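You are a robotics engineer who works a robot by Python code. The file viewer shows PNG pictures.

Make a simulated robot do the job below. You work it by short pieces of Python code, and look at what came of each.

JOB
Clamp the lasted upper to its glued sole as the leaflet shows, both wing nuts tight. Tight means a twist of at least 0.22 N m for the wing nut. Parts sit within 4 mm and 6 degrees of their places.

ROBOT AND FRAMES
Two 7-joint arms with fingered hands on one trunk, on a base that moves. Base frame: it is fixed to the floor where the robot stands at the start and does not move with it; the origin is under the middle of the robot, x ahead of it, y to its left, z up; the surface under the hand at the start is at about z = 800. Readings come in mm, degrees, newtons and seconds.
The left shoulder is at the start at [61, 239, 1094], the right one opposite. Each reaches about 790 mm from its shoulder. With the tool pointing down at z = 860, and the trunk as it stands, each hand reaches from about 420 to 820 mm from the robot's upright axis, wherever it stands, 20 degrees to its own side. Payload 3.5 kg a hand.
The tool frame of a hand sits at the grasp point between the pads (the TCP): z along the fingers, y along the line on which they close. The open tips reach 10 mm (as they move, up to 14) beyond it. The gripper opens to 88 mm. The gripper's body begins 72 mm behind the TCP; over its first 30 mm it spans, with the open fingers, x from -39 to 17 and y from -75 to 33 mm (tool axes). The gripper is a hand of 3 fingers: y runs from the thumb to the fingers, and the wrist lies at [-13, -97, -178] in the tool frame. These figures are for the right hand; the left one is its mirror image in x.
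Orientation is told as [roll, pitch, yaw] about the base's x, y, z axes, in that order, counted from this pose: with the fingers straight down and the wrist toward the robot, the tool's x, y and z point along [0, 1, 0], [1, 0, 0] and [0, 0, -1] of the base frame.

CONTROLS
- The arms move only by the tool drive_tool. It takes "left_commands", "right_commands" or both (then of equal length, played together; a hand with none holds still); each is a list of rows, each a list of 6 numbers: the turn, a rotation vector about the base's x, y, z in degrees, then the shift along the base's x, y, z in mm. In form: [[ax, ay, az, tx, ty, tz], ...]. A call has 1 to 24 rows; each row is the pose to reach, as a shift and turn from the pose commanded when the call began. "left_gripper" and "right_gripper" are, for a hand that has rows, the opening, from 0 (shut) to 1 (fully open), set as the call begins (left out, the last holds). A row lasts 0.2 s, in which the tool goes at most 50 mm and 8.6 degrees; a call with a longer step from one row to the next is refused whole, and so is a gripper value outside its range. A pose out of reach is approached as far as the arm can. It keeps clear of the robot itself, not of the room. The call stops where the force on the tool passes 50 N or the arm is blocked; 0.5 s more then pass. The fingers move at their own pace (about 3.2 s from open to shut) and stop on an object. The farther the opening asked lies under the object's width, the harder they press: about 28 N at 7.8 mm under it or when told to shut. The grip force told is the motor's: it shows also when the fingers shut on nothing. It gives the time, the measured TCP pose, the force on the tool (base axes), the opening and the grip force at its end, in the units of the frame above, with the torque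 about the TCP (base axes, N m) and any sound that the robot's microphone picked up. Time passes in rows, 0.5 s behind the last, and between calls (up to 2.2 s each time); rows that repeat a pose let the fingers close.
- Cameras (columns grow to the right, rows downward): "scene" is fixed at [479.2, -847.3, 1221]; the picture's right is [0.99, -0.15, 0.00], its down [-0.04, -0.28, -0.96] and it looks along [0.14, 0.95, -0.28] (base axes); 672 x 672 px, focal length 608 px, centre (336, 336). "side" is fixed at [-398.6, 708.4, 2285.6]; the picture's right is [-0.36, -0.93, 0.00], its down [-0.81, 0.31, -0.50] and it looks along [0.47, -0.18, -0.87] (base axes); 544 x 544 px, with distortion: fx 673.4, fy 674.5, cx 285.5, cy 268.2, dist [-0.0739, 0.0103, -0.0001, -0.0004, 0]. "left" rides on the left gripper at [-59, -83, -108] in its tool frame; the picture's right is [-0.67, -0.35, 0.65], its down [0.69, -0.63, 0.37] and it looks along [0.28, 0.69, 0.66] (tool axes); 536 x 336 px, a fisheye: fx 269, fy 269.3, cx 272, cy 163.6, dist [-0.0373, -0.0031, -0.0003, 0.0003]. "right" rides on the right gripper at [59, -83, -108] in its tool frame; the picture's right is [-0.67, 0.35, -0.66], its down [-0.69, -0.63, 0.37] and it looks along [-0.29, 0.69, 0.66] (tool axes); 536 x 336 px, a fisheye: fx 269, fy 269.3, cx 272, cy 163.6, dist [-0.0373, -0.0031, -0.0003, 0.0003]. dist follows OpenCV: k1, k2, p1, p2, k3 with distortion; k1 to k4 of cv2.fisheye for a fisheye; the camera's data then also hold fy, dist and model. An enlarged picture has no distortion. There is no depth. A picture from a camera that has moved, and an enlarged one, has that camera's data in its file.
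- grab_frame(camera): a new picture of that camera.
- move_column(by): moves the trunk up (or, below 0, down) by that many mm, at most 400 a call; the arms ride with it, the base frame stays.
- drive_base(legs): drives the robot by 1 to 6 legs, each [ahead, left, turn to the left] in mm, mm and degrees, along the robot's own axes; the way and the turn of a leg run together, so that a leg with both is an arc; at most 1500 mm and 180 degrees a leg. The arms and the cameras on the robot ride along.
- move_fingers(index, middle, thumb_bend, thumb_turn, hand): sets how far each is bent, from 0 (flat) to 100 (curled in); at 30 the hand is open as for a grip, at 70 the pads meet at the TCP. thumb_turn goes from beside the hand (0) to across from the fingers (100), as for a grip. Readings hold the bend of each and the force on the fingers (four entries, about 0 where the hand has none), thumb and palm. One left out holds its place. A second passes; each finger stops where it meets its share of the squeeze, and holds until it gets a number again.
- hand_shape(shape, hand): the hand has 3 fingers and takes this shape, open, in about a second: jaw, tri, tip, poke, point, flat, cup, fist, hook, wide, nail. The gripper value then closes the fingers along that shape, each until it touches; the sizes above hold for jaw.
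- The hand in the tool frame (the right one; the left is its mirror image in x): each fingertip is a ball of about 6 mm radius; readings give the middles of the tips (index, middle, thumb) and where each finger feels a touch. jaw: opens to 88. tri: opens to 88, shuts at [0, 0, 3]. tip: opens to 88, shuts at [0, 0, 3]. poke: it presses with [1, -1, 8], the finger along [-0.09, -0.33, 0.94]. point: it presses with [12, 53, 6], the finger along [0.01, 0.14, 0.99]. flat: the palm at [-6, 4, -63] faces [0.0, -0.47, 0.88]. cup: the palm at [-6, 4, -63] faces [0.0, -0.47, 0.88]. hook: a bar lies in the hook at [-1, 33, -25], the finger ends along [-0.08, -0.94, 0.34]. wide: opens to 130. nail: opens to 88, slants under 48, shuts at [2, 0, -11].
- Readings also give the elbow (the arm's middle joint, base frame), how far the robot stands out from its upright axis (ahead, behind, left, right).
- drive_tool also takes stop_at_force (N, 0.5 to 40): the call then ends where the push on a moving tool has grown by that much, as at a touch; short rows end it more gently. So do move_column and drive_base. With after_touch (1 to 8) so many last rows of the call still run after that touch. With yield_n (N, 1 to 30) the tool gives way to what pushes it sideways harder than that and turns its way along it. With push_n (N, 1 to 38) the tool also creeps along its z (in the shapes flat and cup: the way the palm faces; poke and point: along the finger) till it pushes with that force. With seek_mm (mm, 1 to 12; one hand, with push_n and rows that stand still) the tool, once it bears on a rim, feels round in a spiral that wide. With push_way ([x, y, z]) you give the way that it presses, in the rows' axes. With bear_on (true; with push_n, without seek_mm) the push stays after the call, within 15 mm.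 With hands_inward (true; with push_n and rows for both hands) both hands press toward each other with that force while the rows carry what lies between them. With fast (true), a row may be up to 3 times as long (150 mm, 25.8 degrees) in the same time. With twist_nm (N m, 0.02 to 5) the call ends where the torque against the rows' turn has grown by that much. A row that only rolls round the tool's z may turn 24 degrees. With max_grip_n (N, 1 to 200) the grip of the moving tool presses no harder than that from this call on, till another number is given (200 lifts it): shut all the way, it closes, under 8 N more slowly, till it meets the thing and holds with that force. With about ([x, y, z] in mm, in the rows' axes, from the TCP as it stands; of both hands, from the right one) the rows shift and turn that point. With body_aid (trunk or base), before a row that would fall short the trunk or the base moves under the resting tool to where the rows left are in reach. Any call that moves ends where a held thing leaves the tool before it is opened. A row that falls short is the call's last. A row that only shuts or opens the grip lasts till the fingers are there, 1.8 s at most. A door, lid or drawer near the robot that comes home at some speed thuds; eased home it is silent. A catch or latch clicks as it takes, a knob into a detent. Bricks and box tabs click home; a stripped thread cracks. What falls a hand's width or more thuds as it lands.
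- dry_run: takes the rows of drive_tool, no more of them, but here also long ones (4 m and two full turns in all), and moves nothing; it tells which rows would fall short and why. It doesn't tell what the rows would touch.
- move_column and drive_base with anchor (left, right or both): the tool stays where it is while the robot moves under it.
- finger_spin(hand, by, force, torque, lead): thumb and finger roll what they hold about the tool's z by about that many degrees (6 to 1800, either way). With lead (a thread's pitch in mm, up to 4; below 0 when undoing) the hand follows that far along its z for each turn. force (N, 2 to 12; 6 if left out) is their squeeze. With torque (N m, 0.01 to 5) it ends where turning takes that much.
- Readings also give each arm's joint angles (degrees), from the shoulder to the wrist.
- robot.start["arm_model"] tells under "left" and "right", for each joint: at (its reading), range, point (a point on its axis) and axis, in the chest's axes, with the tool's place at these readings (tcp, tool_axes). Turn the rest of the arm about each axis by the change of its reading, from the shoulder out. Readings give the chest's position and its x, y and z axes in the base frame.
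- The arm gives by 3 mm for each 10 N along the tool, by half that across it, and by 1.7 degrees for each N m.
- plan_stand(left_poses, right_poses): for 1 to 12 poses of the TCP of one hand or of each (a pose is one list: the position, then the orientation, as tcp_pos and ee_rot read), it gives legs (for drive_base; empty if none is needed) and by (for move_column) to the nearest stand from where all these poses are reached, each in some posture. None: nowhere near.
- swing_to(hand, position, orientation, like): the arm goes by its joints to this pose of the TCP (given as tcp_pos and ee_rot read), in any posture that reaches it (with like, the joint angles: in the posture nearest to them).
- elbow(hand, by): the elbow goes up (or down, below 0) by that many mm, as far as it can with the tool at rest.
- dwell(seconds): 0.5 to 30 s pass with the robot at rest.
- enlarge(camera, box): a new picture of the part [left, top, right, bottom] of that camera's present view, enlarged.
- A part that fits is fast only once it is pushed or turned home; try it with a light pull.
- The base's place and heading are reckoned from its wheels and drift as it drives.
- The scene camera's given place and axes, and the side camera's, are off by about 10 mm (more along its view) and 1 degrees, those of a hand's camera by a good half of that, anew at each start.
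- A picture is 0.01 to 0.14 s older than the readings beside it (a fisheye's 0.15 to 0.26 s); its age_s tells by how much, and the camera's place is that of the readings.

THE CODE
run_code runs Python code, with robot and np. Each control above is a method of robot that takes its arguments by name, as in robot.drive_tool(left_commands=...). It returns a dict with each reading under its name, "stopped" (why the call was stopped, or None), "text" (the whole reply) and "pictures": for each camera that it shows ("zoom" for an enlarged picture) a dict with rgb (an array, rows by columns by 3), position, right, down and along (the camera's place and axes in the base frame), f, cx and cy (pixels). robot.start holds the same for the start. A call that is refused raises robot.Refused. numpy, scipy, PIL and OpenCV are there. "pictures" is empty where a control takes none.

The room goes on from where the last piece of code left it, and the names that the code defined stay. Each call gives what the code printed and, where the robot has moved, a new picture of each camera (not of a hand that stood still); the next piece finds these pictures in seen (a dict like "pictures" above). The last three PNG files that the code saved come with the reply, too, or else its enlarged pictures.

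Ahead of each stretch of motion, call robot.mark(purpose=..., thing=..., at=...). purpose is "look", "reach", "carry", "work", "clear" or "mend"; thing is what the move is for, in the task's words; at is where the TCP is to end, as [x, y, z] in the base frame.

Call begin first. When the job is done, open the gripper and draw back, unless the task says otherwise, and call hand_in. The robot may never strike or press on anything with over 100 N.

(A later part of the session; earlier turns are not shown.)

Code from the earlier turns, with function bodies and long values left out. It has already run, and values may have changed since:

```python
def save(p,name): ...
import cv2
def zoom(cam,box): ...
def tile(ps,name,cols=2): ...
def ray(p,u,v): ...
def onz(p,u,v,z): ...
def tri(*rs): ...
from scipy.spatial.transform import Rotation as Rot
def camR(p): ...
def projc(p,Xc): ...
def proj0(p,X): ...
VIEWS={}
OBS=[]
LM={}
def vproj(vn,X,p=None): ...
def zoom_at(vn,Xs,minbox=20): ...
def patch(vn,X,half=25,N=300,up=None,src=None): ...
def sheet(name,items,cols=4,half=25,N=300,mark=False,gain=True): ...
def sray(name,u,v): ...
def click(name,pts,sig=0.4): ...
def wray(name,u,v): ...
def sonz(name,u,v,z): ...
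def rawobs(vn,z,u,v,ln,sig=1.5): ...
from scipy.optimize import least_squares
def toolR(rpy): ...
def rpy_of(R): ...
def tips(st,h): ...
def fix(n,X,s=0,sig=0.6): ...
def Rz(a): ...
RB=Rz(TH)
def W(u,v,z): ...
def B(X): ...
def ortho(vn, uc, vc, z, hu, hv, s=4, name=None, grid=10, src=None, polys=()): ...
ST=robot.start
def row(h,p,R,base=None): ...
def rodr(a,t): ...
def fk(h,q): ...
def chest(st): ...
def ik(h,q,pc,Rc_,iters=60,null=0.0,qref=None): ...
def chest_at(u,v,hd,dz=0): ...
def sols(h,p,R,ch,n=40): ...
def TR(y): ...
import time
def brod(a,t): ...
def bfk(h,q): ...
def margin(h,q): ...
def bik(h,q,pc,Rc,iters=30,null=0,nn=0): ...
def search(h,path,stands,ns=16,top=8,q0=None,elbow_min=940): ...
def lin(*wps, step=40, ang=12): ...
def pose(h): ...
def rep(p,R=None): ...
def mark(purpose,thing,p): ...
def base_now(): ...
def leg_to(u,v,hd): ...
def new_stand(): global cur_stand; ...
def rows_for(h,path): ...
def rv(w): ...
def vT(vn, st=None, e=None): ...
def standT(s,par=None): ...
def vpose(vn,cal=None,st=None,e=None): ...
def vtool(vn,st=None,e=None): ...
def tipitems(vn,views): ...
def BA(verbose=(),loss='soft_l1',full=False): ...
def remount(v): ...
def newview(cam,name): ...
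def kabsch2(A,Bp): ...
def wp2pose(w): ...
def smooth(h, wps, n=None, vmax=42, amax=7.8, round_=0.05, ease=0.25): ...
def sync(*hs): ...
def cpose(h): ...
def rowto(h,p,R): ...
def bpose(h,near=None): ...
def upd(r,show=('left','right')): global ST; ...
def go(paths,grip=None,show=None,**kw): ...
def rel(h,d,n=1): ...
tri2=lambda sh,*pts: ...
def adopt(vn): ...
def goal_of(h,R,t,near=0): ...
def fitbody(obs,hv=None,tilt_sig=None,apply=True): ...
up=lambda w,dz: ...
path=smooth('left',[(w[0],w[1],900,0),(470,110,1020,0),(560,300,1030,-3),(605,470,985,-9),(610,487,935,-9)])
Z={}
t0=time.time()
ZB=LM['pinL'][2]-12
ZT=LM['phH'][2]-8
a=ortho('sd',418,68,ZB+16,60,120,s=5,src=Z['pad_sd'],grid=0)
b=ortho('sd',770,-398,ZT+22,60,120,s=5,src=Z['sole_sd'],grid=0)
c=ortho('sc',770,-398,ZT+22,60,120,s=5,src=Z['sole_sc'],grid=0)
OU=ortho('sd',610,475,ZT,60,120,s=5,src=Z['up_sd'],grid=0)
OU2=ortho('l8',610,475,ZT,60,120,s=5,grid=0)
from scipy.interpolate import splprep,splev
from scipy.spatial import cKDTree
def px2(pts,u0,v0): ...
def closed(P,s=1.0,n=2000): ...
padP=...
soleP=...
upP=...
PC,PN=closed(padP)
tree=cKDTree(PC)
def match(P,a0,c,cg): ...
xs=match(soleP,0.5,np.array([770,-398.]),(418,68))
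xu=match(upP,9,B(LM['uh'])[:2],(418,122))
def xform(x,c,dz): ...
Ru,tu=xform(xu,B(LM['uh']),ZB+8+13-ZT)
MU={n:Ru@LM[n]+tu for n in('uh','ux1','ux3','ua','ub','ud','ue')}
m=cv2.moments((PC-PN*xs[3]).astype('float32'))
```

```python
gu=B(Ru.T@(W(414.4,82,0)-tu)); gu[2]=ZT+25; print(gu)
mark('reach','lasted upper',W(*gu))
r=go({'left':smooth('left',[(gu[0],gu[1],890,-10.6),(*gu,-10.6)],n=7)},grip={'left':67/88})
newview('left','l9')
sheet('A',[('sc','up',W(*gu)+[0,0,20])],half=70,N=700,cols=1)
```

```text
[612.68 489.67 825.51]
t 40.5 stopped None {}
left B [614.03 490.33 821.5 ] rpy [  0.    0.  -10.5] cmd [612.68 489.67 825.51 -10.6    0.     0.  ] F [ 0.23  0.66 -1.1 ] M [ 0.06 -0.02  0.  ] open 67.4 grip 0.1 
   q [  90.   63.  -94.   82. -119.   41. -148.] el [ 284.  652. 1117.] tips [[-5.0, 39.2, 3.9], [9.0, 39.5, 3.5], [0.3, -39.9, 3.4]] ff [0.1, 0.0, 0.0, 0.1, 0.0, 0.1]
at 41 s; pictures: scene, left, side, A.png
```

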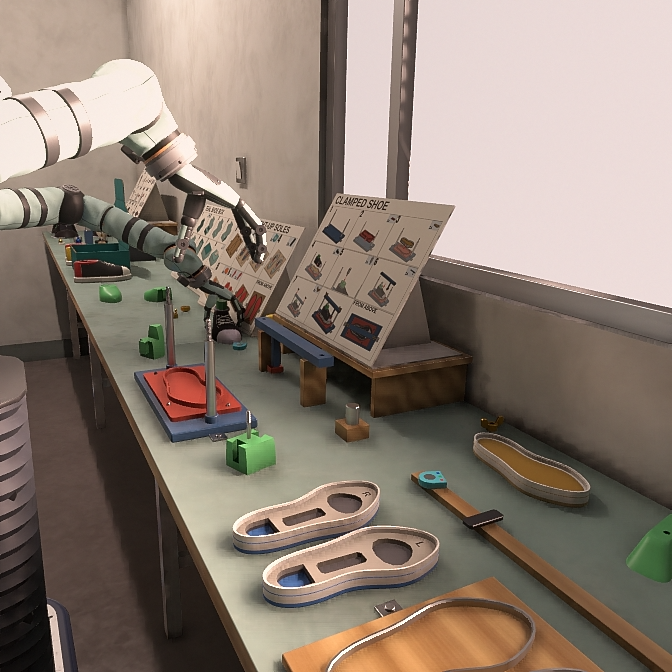

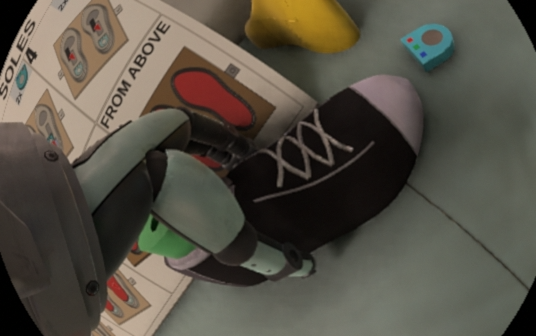

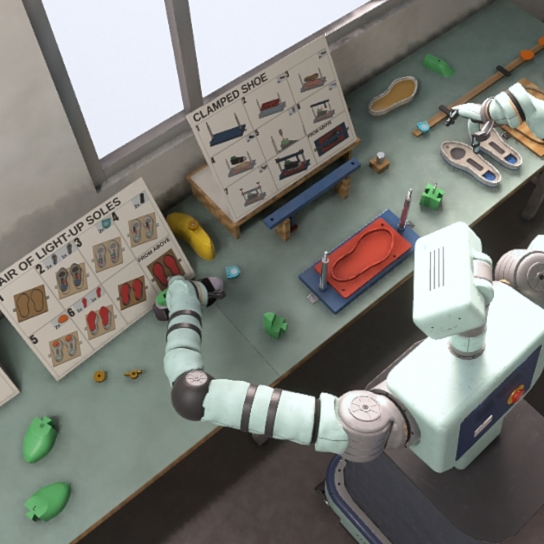

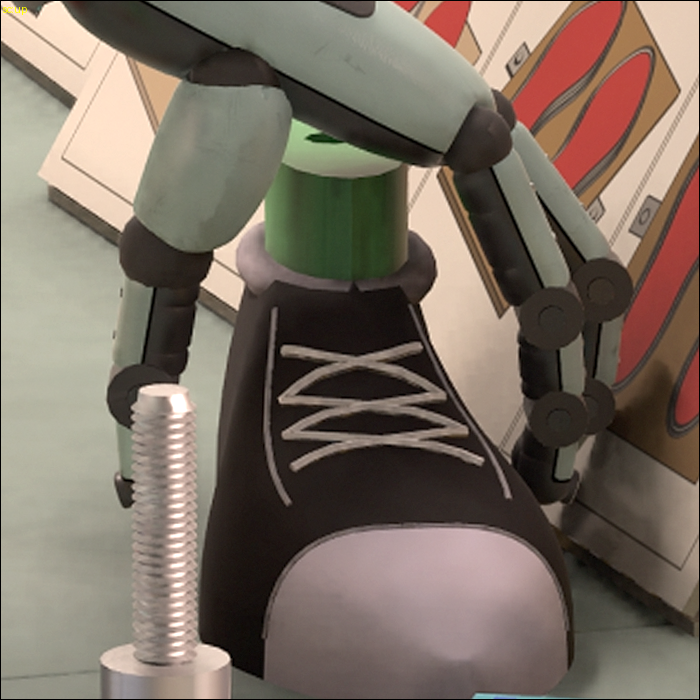

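```python
r=go({'left':rel('left',(-0.7,0,1.5),1)*2},grip={'left':0},max_grip_n=25)
mark('carry','lasted upper',W(414,82,862))
w=bpose('left')
r=go({'left':[wp2pose(w+np.r_[du,0,z,0,0,0]) for du,z in((0,3),(-1,9),(-2,18),(-3,27),(-4,33))]})
newview('left','l10')
dz=W(-4,0,31)
sheet('A',[(v,n,LM[n]+dz) for v in('l10','sc') for n in('ua','ub','ud','ue')],half=20,mark=True)
sheet('B',[('sc','up',W(*gu)+[0,0,40])],half=70,N=700,cols=1)
```

```text
t 41.4 stopped None {}
left B [614.49 489.53 825.  ] rpy [  0.    0.  -10.4] cmd [611.98 489.67 827.01 -10.6    0.     0.  ] F [ 0.22 -0.29  0.1 ] M [0.   0.01 0.  ] open 51.5 grip 0.1 
   q [  91.   64.  -94.   82. -119.   41. -148.] el [ 283.  648. 1112.] tips [[-5.2, 30.7, 3.7], [9.1, 29.9, 2.0], [0.2, -33.1, 3.0]] ff [0.1, 0.0, 0.0, 0.0, 0.1, 0.1]
t 42.9 stopped None {'left_touch': [[-4.8, 21.5, 4.5], [9.1, 21.5, 3.8], [-1.2, -25.8, 3.4]]}
left B [609.92 488.92 859.8 ] rpy [  0.    0.  -10.5] cmd [607.98 489.67 860.01 -10.6    0.     0.  ] F [ 0.07  0.51 -4.3 ] M [ 0.02 -0.02  0.  ] open 34.8 grip 24.7 
   q [  94.   66.  -94.   86. -117.   45. -150.] el [ 275.  659. 1133.] tips [[-4.3, 24.5, 2.4], [8.8, 24.4, 3.2], [0.7, -28.9, 2.9]] ff [14.3, 8.6, 0.0, 0.0, 22.9, 0.0]
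at 43 s; pictures: scene, left, side, A.png, B.png
```

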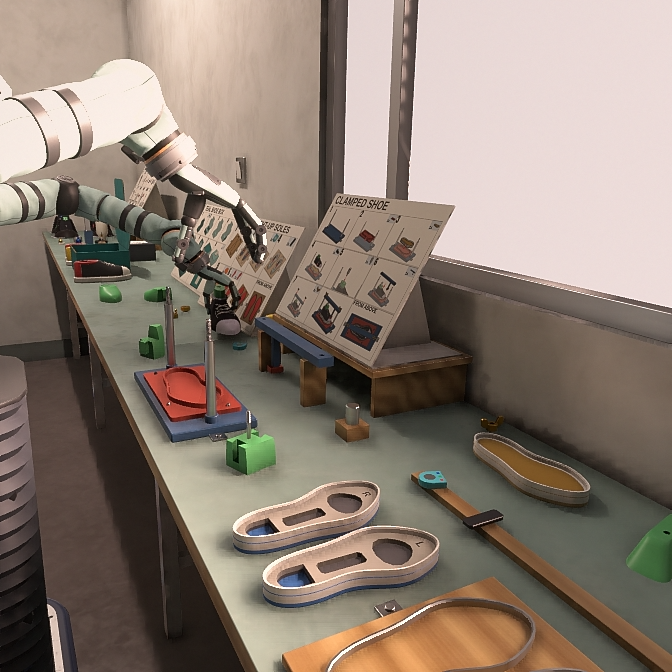

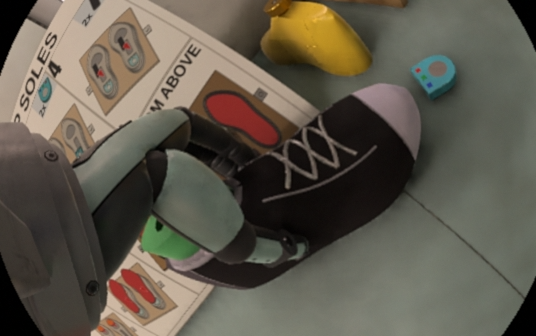

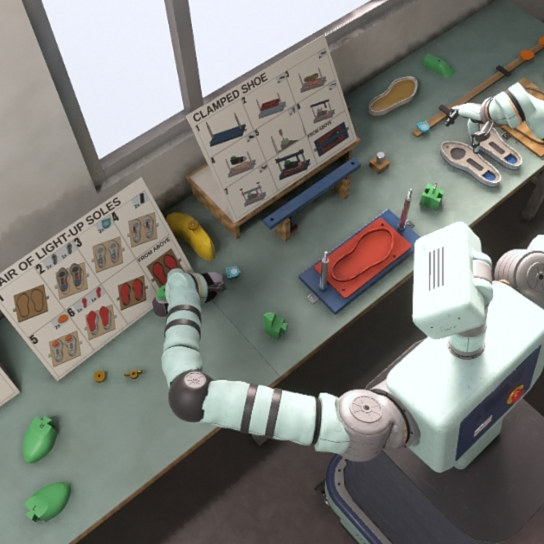

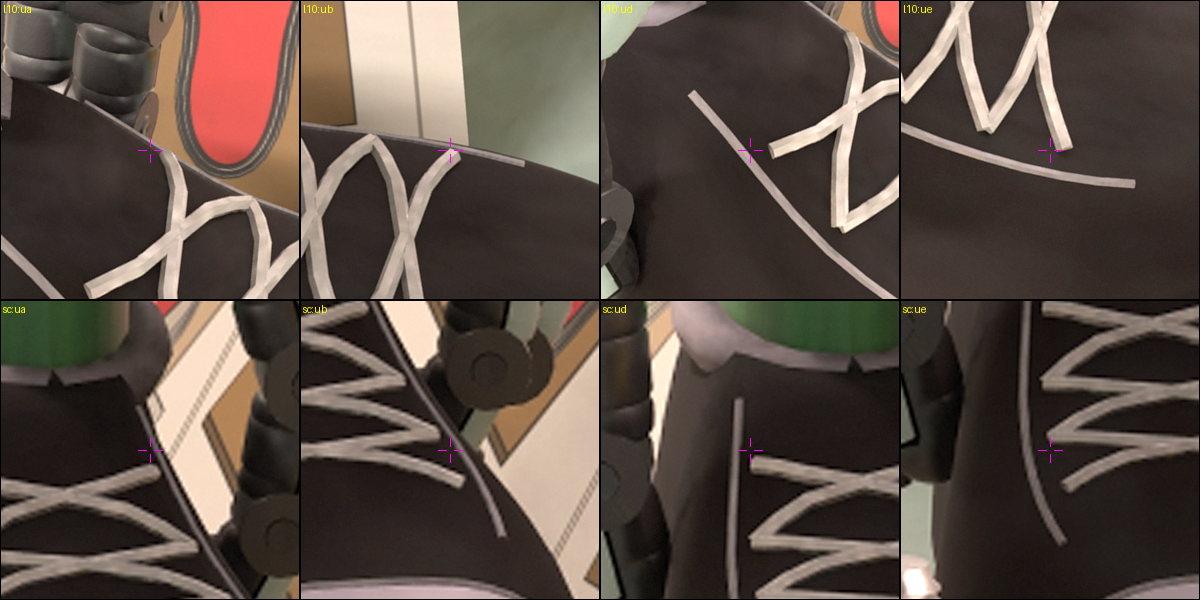

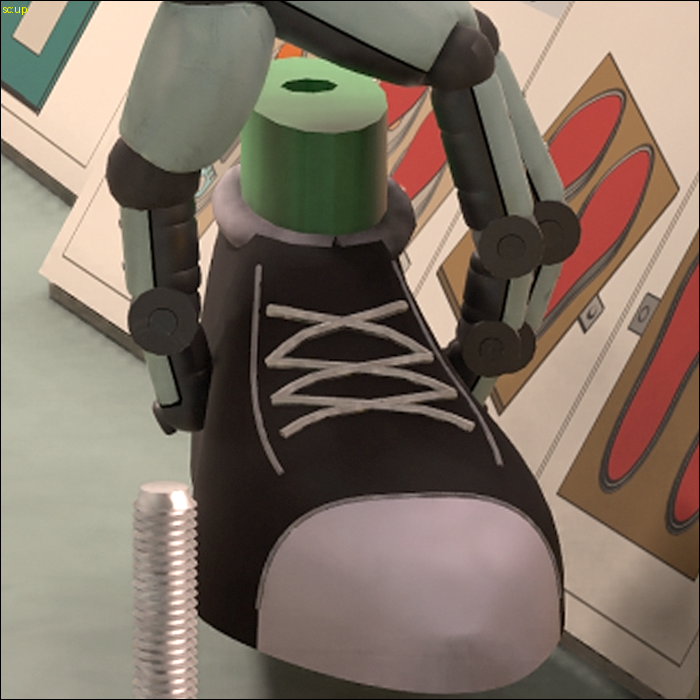

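```python
R,t=fitbody([('A',163,154,MU['ua']),('A',457,152,MU['ub']),('A',771,150,MU['ud']),('A',1064,148,MU['ue']),('A',158,470,MU['ua']),('A',463,483,MU['ub']),('A',753,463,MU['ud']),('A',1066,487,MU['ue'])],'l10')
adopt('l10'); GU=goal_of('left',R,t); print(GU)
pU,RU=wp2pose(GU); UT={n:RU.T@(MU[n]-pU) for n in MU}   # upper's marks in the tool frame
r=go({'left':smooth('left',[(595,487,930,-9),(540,470,1035,-3)])})
newview('left','l11')
def held(vn,T,names,views=None):
    p,R=vtool(vn); return [(v,n,p+R@T[n]) for v in(views or [vn]) for n in names]
sheet('A',held('l11',UT,('ua','ub','ud','ue')),half=15,mark=True)
```

```text
res [0.6, 0.5, 0.3, 0.1, 0.3, 0.1, 0.8, 0.6] view shift [[-0.47 -0.63 -1.8 ]] 
 body off goal: shift [187.96 405.78  -9.13] rpy [ 3.98  0.58 -8.35]
left true [609.45 488.3  858.  ] [  0.    0.  -10.5] minus cmd [ 1.47 -1.38 -2.01]
[416.    82.15 864.49  -2.1   -3.96  -0.72]
t 44.6 stopped None {'left_touch': [[-4.1, 21.7, 3.8], [8.6, 20.1, 4.0], [1.5, -25.2, 3.0]]}
left B [ 538.63  470.03 1037.2 ] rpy [-0.  -0.2 -3.4] cmd [ 540.  470. 1035.   -3.    0.    0.] F [-0.53  0.61 -3.8 ] M [0.   0.01 0.01] open 33.5 grip 24.7 
   q [ 116.   80.  -91.  105. -117.   72. -148.] el [ 220.  677. 1222.] tips [[-4.3, 24.5, 2.4], [8.8, 24.4, 3.2], [1.2, -29.0, 3.9]] ff [14.3, 10.4, 0.0, 0.0, 24.7, 0.1]
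at 45 s; pictures: scene, left, side, A.png
```

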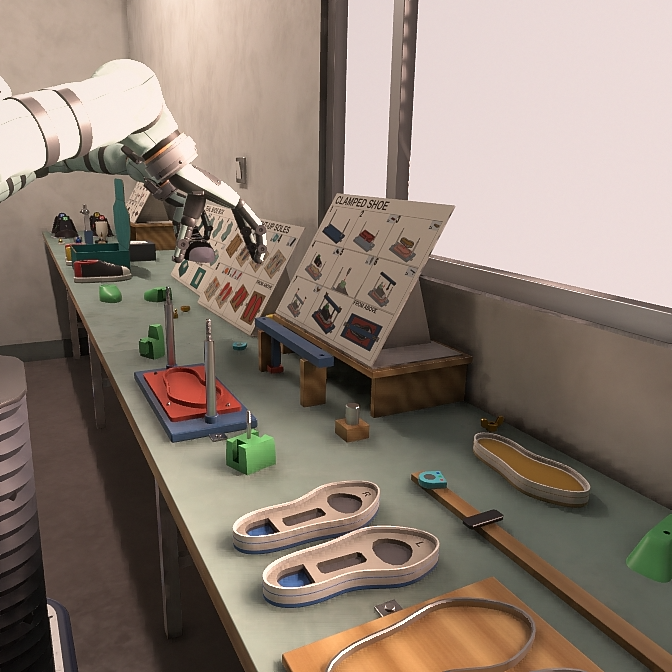

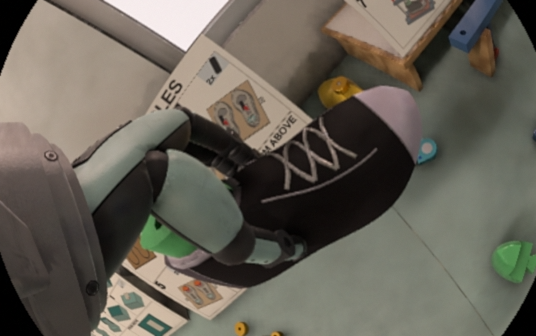

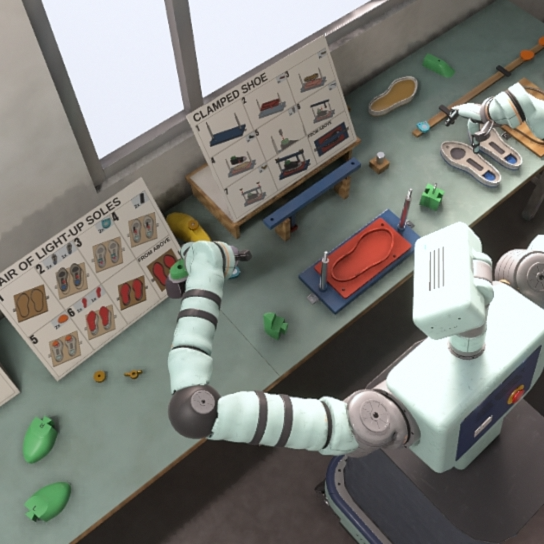

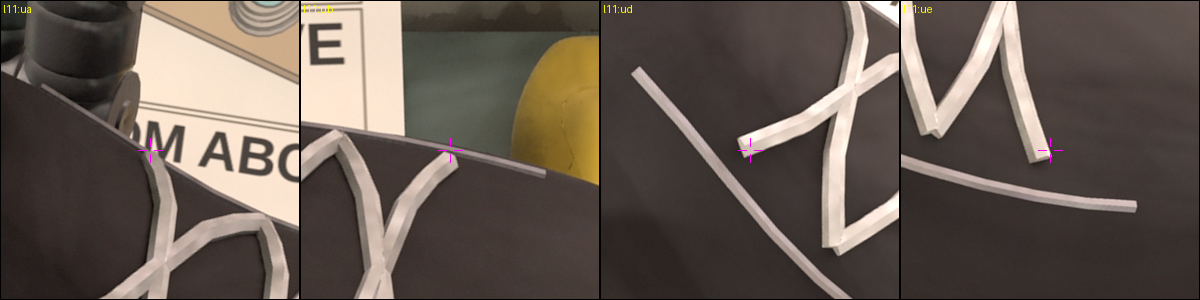

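```python
mark('reach','glued sole',W(769,-402,819))
def drive(u,v,hd):
    r=robot.drive_base(legs=[leg_to(u,v,hd)]); ST.update({k:x for k,x in r.items() if k!='pictures'}); new_stand(); sync(); upd(r); print(np.array(base_now()))
drive(15,-130,23)
newview('left','l12'); newview('right','r12')
sheet('A',held('l12',UT,('ub','ue'))+[('l12',n) for n in('postL','postR','pinL','pinF','beamL','lfBL','lfTL')]+[('r12',n) for n in('postR','pin','beamR','nutR','lfBR','lfTR','pinF')],half=30,mark=True,cols=5)
```

```text
t 47.4 stopped None {'left_touch': [[-4.0, 21.0, 4.2], [9.2, 20.7, 4.3], [0.5, -24.7, 3.9]]}
left B [ 453.59  317.04 1036.3 ] rpy [-0.1 -0.1 20. ] cmd [ 453.59  317.04 1036.3    20.     -0.1    -0.1 ] F [-0.16 -0.16 -3.8 ] M [ 0.04 -0.03  0.01] open 33.5 grip 25.0 
   q [ 116.   79.  -91.  105. -118.   72. -148.] el [  82.  386. 1221.] tips [[-4.3, 24.5, 2.4], [8.8, 24.4, 3.2], [0.8, -28.3, 2.9]] ff [14.4, 10.4, 0.0, 0.0, 24.7, 0.1]
right B [ 585.17 -352.78 1098.3 ] rpy [ 0.1  0.  12.8] cmd [ 585.17 -352.78 1098.3    12.8     0.1     0.  ] F [-0.05  0.76 -0.7 ] M [ 0.03 -0.02  0.03] open 87.8 grip 0.0 
   q [ 134.  119.  -97.  119. -118.   93. -170.] el [ 308. -585. 1185.] tips [[5.6, 49.4, 1.9], [-9.5, 49.3, 3.2], [0.2, -49.9, 0.3]] ff [0.1, 0.0, 0.0, 0.1, 0.0, 0.0]
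[  15.35 -134.8    23.7 ]
at 47 s; pictures: scene, right, left, side, A.png
```

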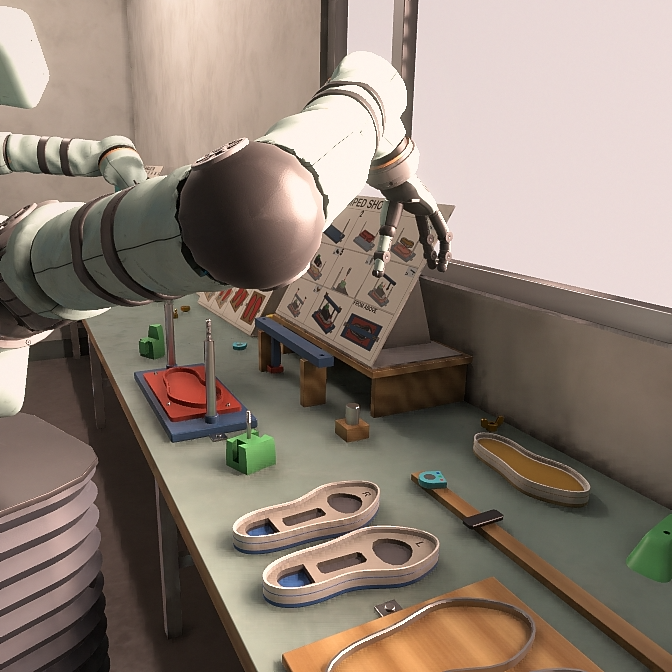

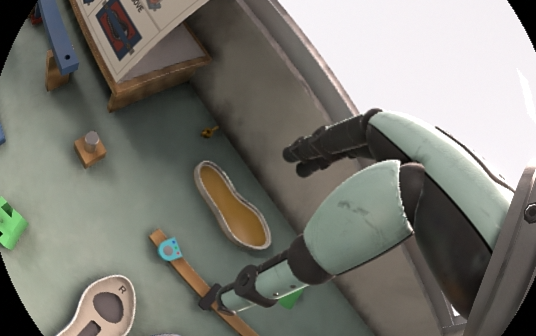

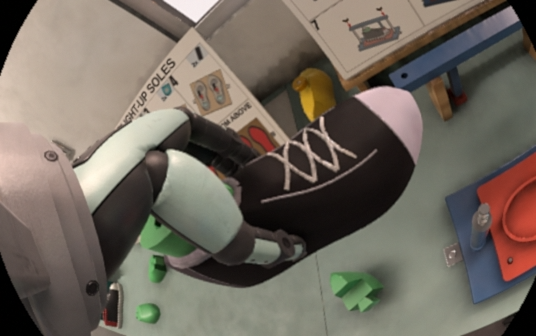

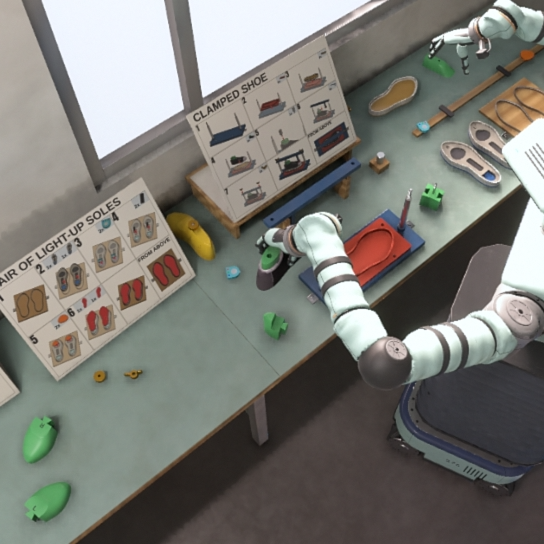

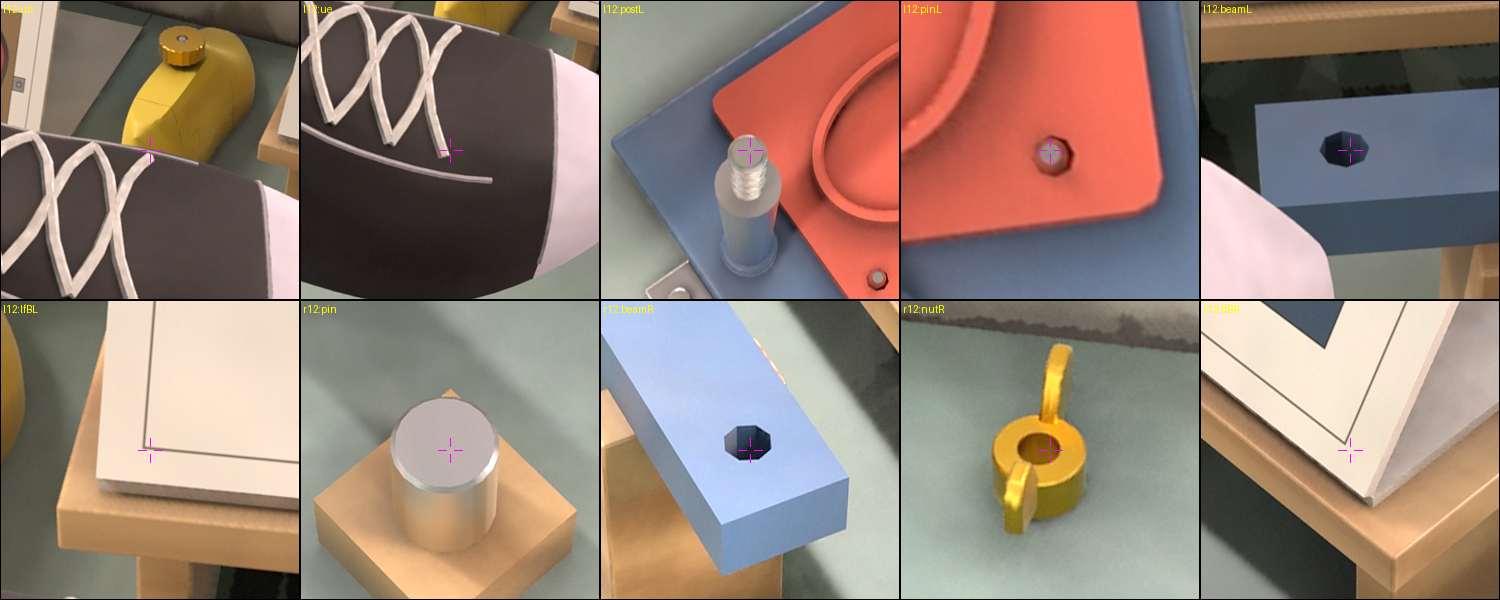

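```python
click('A',[(748,153),(1053,153),(1344,149),(144,447),(445,442),(748,443),(1039,448),(1345,443)],0.3)
BA(['nutR','pin']); adopt('l12'); adopt('r12')
Rs_,ts_=xform(xs,(770,-398),ZB+8-(ZT-0.5))
gs=B(Rs_.T@(W(414.3,70,0)-ts_)); gs[2]=ZT+19.8; ys=2-xs[0]; print(gs,ys)
path=smooth('right',[(745,-394,920,ys),(gs[0],gs[1],870,ys),(gs[0],gs[1],845,ys)])
print(robot.dry_run(right_commands=rows_for('right',path[1::2]+lin((*gs,ys),(750,-390,900,0),(530,-200,960,0),(515,60,950,2),(414,70,900,2),(414,70,845,2),step=80)))['text'])
r=go({'right':path},grip={'right':76/88})
newview('right','r13')
SC=PC-PN*xs[3]     # the sole's outer outline at its goal
ZS=ZB+8+21.8
def outline(Cc,z,R=np.eye(3),t=np.zeros(3),step=20): return np.array([R@W(a,b,z)+t for a,b in np.r_[Cc[::step],Cc[:1]]])
so=B(outline(SC,ZS,Rs_.T,-Rs_.T@ts_)); print(so[0])
ortho('r13',770,-398,so[0,2],60,120,s=5,grid=0,polys=[so],name='A.png');
```

```text
cost 43.9 obs 125 bad [('sc', 'L1m', 1.4), ('sd', 'L1i', 1.3), ('sc', 'l2t', 1.9)]
stand 2 [-2.67  1.86] -0.44
l12 err [-0.  0.  0.] [ 0.2   0.3  -0.85]
r12 err [-0.02 -0.03  0.02] [-0.22 -0.31  0.26]
nutR [ 833.39 -259.61  811.  ] sc:0.0 r0:0.0 r2:0.0 r12:0.1
pin [ 612.66 -182.22  852.1 ] sc:0.1 sd:0.1 l0:0.0 r0:0.1 r1:0.0 r2:0.0 r12:0.0
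left true [ 454.13  316.07 1035.45] [-0.1  -0.1  19.93] minus cmd [ 0.21  0.3  -0.85]
right true [ 584.36 -354.54 1098.56] [ 0.08 -0.02 12.74] minus cmd [-0.22 -0.3   0.26]
[ 766.83 -396.5   820.31] 1.368700705851428
every row is in reach
right fingertips at the last pose, as now bent (base frame): [[411.0, 225.0, 845.0], [417.0, 213.0, 844.0], [321.0, 184.0, 846.0]]
t 50.5 stopped None {'left_touch': [[-4.0, 20.9, 3.6], [9.5, 20.6, 3.7], [-0.1, -25.2, 2.9]]}
right B [ 766.8  -396.64  847.5 ] rpy [-0.2   0.3   1.42] cmd [ 766.83 -396.5   845.      1.37    0.      0.  ] F [-0.48 -0.15 -1.3 ] M [0.02 0.03 0.02] open 75.7 grip 0.1 
   q [  99.   88. -117.   80. -106.   32. -140.] el [ 434. -496. 1166.] tips [[4.9, 43.2, 3.8], [-9.0, 44.6, 2.5], [0.9, -44.1, 1.8]] ff [0.1, 0.0, 0.0, 0.1, 0.0, 0.0]
[ 770.81 -300.68  821.81]
at 51 s; pictures: scene, right, side, A.png
```

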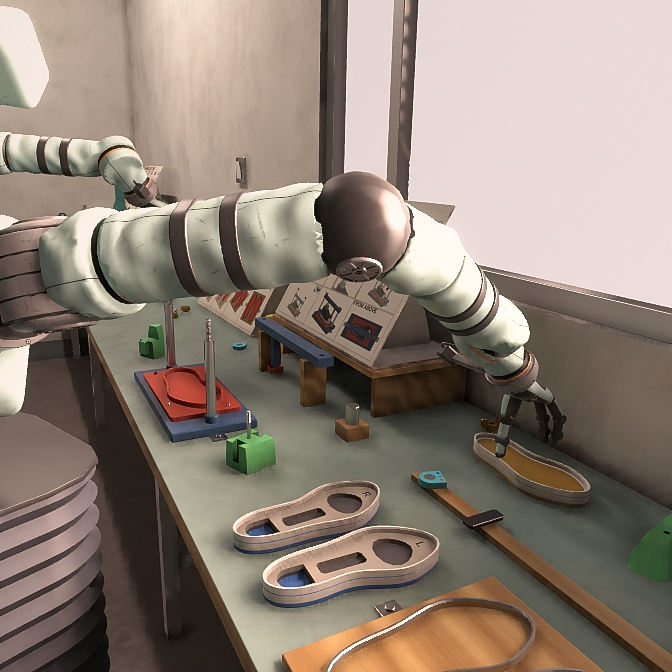

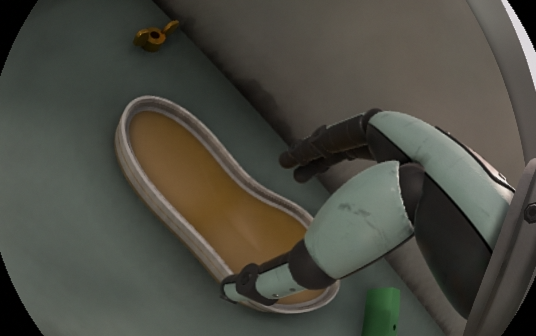

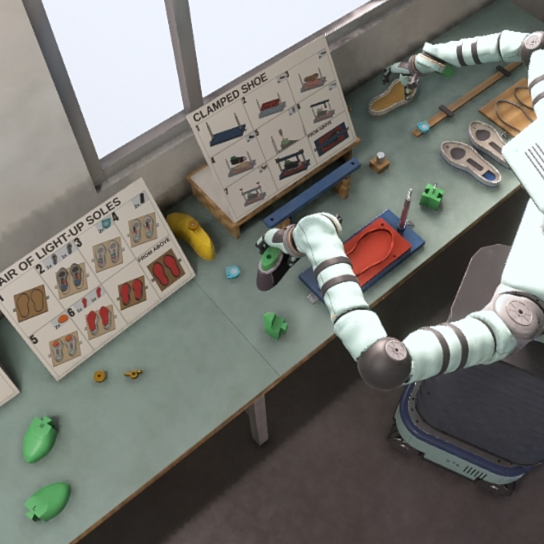

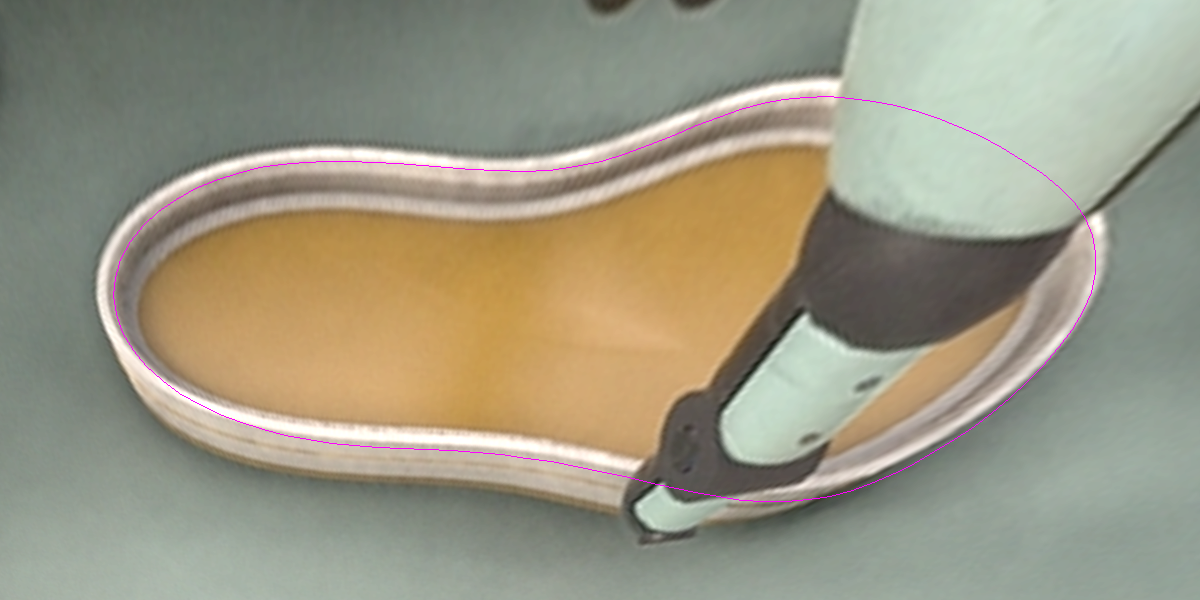

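```python
def oray(vn,pts,uc,vc,z,hu=60,hv=120,s=5,y0=0):
    t=vpose(vn)[1]; out=[]
    for x,y in pts:
        d=W(uc+hu-(y-y0)/s,vc+hv-x/s,z)-t; out.append((vn,t.copy(),d/np.linalg.norm(d)))
    return out
SCt=cKDTree(SC)
def fitcurve(rays,R0_,t0_,hvs=(),free=True,pts=()):
    c=R0_@W(418,68,ZS)+t0_
    def f(x,split=False):
        dR=rv(x[:3]); R=dR@R0_; t=dR@(t0_-c)+c+x[3:6]; out=[]
        for v,o,d in rays:
            if v in hvs: i=6+3*hvs.index(v); o=o+x[i:i+3]
            o=B(R.T@(o-t)); d=B(R.T@d); q=(o+d*(ZS-o[2])/d[2])[:2]; i=SCt.query(q)[1]
            out.append(((q-SC[i])@PN[i])/np.sqrt(1+(d[:2]@PN[i]/d[2])**2))
        for v,(o,d),X in pts:
            i=6+3*hvs.index(v); q=X-o-x[i:i+3]; out+=list(q-d*(q@d))
        if split: return np.array(out),R,t
        return np.r_[np.array(out)/0.35,x[6:]/2,x[:3]/(0.1 if free else 1e-5),x[3:6]/(20 if free else 1e-3)]
    s=least_squares(f,np.zeros(6+3*len(hvs)),x_scale=np.r_[[.01]*3,np.ones(3+3*len(hvs))]); out,R,t=f(s.x,True)
    print('rms',out.std().round(2),'max',np.abs(out).max().round(2),'view shift',B(s.x[6:].reshape(-1,3)),'off goal',B(R@W(418,68,ZS)+t-W(418,68,ZS)),Rot.from_matrix(RB.T@R@RB).as_euler('xyz',degrees=True))
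    for i,v in enumerate(hvs): VIEWS[v]['e'][3:]+=s.x[6+3*i:9+3*i]
    return R,t
fitcurve(oray('r13',[(97,290),(125,210),(200,166),(330,146),(510,157),(640,128),(810,77),(1107,240),(1075,340),(970,425),(860,476),(600,462),(450,438),(300,430),(180,392),(120,345)],770,-398,so[0,2]),Rs_.T,-Rs_.T@ts_,['r13'],free=False)
adopt('r13')
r=go({'right':smooth('right',[(*gs,ys)],n=3)})
r=go({'right':rel('right',(0,0,0),1)},grip={'right':0},max_grip_n=15)
```

```text
rms 0.47 max 1.11 view shift [[-0.27 -2.18 -3.79]] off goal [ 352.51 -466.54  -24.65] [-0.    0.   -0.63]
right true [ 766.52 -398.82  843.71] [-0.2   0.3   1.42] minus cmd [-0.32 -2.32 -1.29]
t 51.6 stopped None {'left_touch': [[-3.9, 20.9, 4.3], [8.7, 21.2, 3.7], [-0.1, -24.7, 3.6]]}
right B [ 765.62 -392.51  823.5 ] rpy [-0.   -0.5   1.42] cmd [ 766.83 -396.5   820.31    1.37    0.      0.  ] F [ 0.23  0.98 -0.4 ] M [0.   0.   0.03] open 75.7 grip 0.0 
   q [  96.   86. -117.   80. -110.   29. -133.] el [ 437. -494. 1158.] tips [[4.9, 43.2, 3.8], [-9.0, 44.6, 2.5], [0.9, -44.1, 1.8]] ff [0.0, 0.1, 0.0, 0.0, 0.0, 0.1]
t 53.3 stopped None {'left_mean force': [0.04, -0.23, -4.08], 'left_touch': [[-4.2, 20.8, 3.6], [8.8, 20.6, 3.6], [0.3, -25.6, 3.1]], 'right_mean force': [0.0, -0.1, 0.26], 'right_touch': [[5.0, 32.5, 2.2], [-10.4, 36.3, 2.6], [-0.7, -27.8, 2.7]]}
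right B [ 765.81 -392.58  823.3 ] rpy [-0.   -0.5   1.42] cmd [ 766.83 -396.5   820.31    1.37    0.      0.  ] F [-0.53  0.29 -0.3 ] M [-0.05 -0.02 -0.02] open 55.9 grip 15.1 
   q [  96.   86. -117.   80. -110.   29. -133.] el [ 437. -494. 1158.] tips [[4.9, 34.8, 2.9], [-9.1, 38.4, 3.2], [0.0, -31.9, 3.1]] ff [8.9, 5.5, 0.0, 0.0, 14.0, 0.0]
at 53 s; pictures: scene, right, side
```

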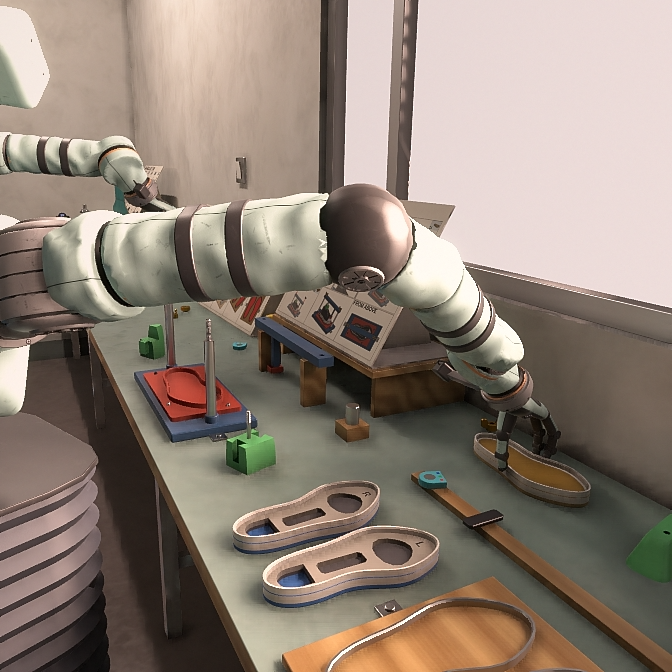

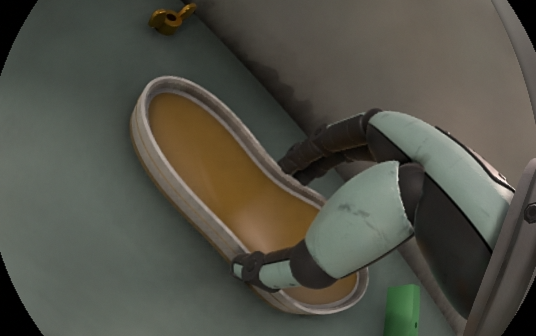

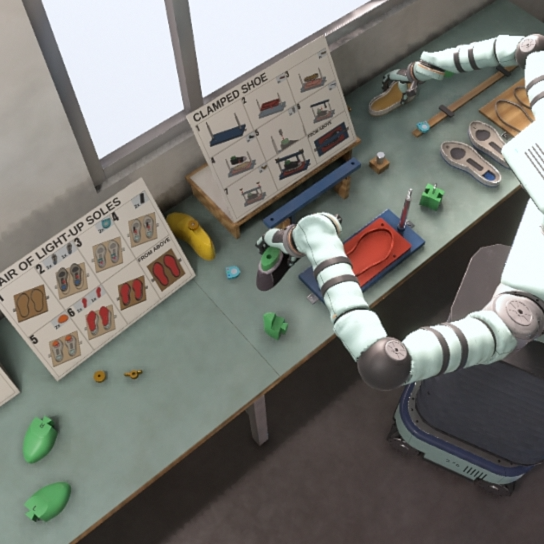

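```python
newview('right','r14')
ortho('r14',770,-398,so[0,2],60,120,s=5,grid=0,polys=[so],name='A.png');
sheet('B',[('sc','g',W(*gs))],half=55,N=770,cols=1)
```

```text
at 53 s; pictures: A.png, B.png
```

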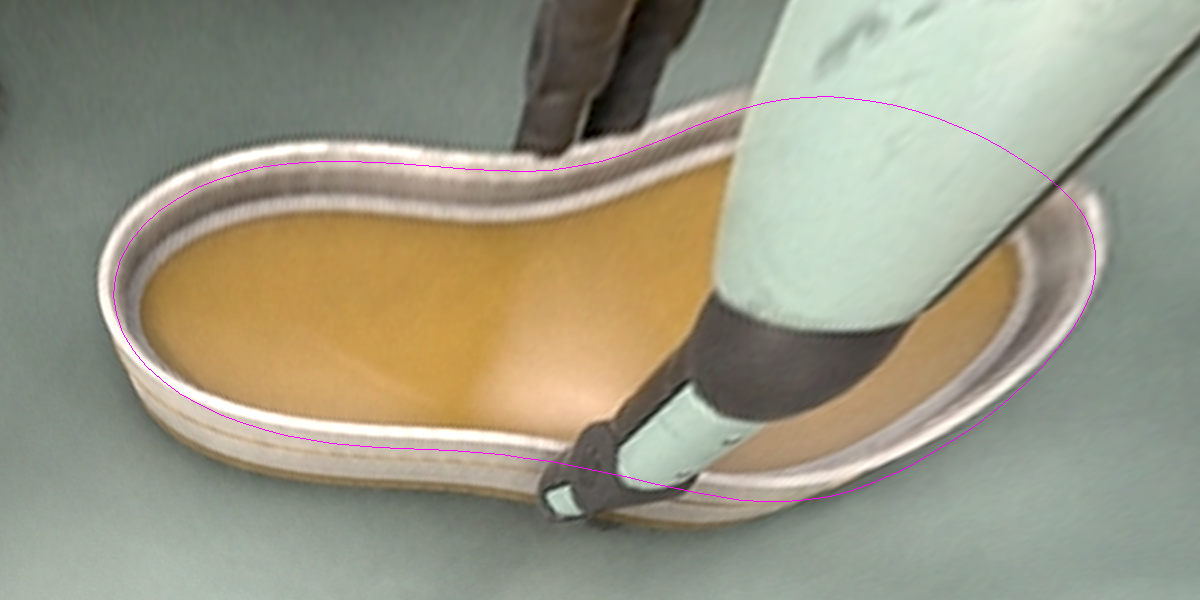

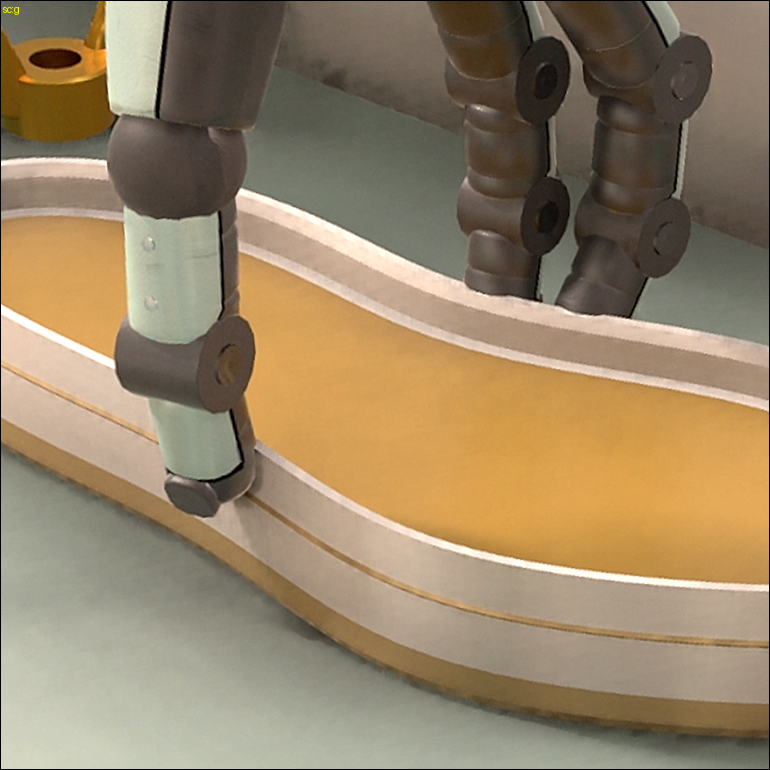

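```python
Rs1,ts1=fitcurve(oray('r14',[(98,285),(125,208),(200,160),(330,139),(490,153),(660,117),(740,88),(1107,235),(1075,330),(970,415),(860,472),(780,487),(530,447),(450,436),(300,426),(180,388),(120,342)],770,-398,so[0,2]),Rs_.T,-Rs_.T@ts_,['r14'],free=False)
adopt('r14'); GS=goal_of('right',Rs1,ts1); print(GS)
mark('carry','glued sole',W(*GS[:3]))
w=bpose('right')
r=go({'right':[wp2pose(up(w,z)) for z in(4,13,26,36)]})
if abs(ST['right_opening']-55.9)<2.5 and not r['stopped']:
    r=go({'right':smooth('right',[(750,-390,905,1),(535,-235,948,2),(515,50,945,2,GS[4],GS[5]),up(GS,60),up(GS,16)],round_=0.035)})
    newview('right','r15'); newview('left','l15')
    sg=B(outline(SC,ZS+16))
    tile([ortho(v,418,68,ZS+16,60,120,s=5,grid=0,polys=[sg]) for v in('r15','sc','l15')],'A.png',1)
```

```text
rms 0.38 max 0.9 view shift [[-1.29 -2.43 -2.71]] off goal [ 352.51 -466.54  -24.65] [-0.    0.   -0.63]
right true [ 764.5  -395.    820.59] [-0.   -0.5   1.42] minus cmd [-2.33  1.51  0.29]
[411.95  71.48 845.24   2.05   0.    -0.5 ]
t 54.4 stopped None {'left_touch': [[-3.9, 20.2, 4.7], [8.7, 20.3, 4.4], [0.1, -25.5, 3.2]], 'right_touch': [[5.0, 31.1, 3.7], [-10.3, 34.7, 2.7], [-0.4, -27.8, 3.5]]}
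right B [ 768.02 -392.62  859.5 ] rpy [-0.   -0.5   1.42] cmd [ 764.5  -395.    856.59    1.42   -0.     -0.5 ] F [-0.03  0.22 -0.8 ] M [ 0.04 -0.    0.01] open 54.9 grip 15.4 
   q [ 100.   89. -116.   81. -107.   34. -141.] el [ 434. -502. 1171.] tips [[4.9, 34.8, 2.9], [-9.1, 38.4, 3.2], [0.9, -32.1, 2.2]] ff [8.9, 5.3, 0.1, 0.0, 14.2, 0.0]
t 59.7 stopped None {'left_touch': [[-4.4, 21.2, 3.6], [10.2, 21.1, 3.7], [-0.2, -25.0, 2.5]], 'right_touch': [[5.5, 31.3, 2.9], [-10.2, 34.8, 3.1], [-0.3, -29.3, 3.4]]}
right B [415.52  72.58 864.1 ] rpy [ 0.   -0.3   2.02] cmd [411.95  71.48 861.24   2.05   0.    -0.5 ] F [-0.01 -0.95 -0.3 ] M [0.   0.03 0.  ] open 54.9 grip 15.4 
   q [ 120.   22. -104.  108. -140.   99.  -74.] el [ 443. -158. 1197.] tips [[4.9, 34.8, 2.9], [-9.3, 38.3, 3.7], [0.9, -32.1, 2.2]] ff [8.9, 5.2, 0.1, 0.0, 14.1, 0.0]
at 60 s; pictures: scene, right, side, A.png
```

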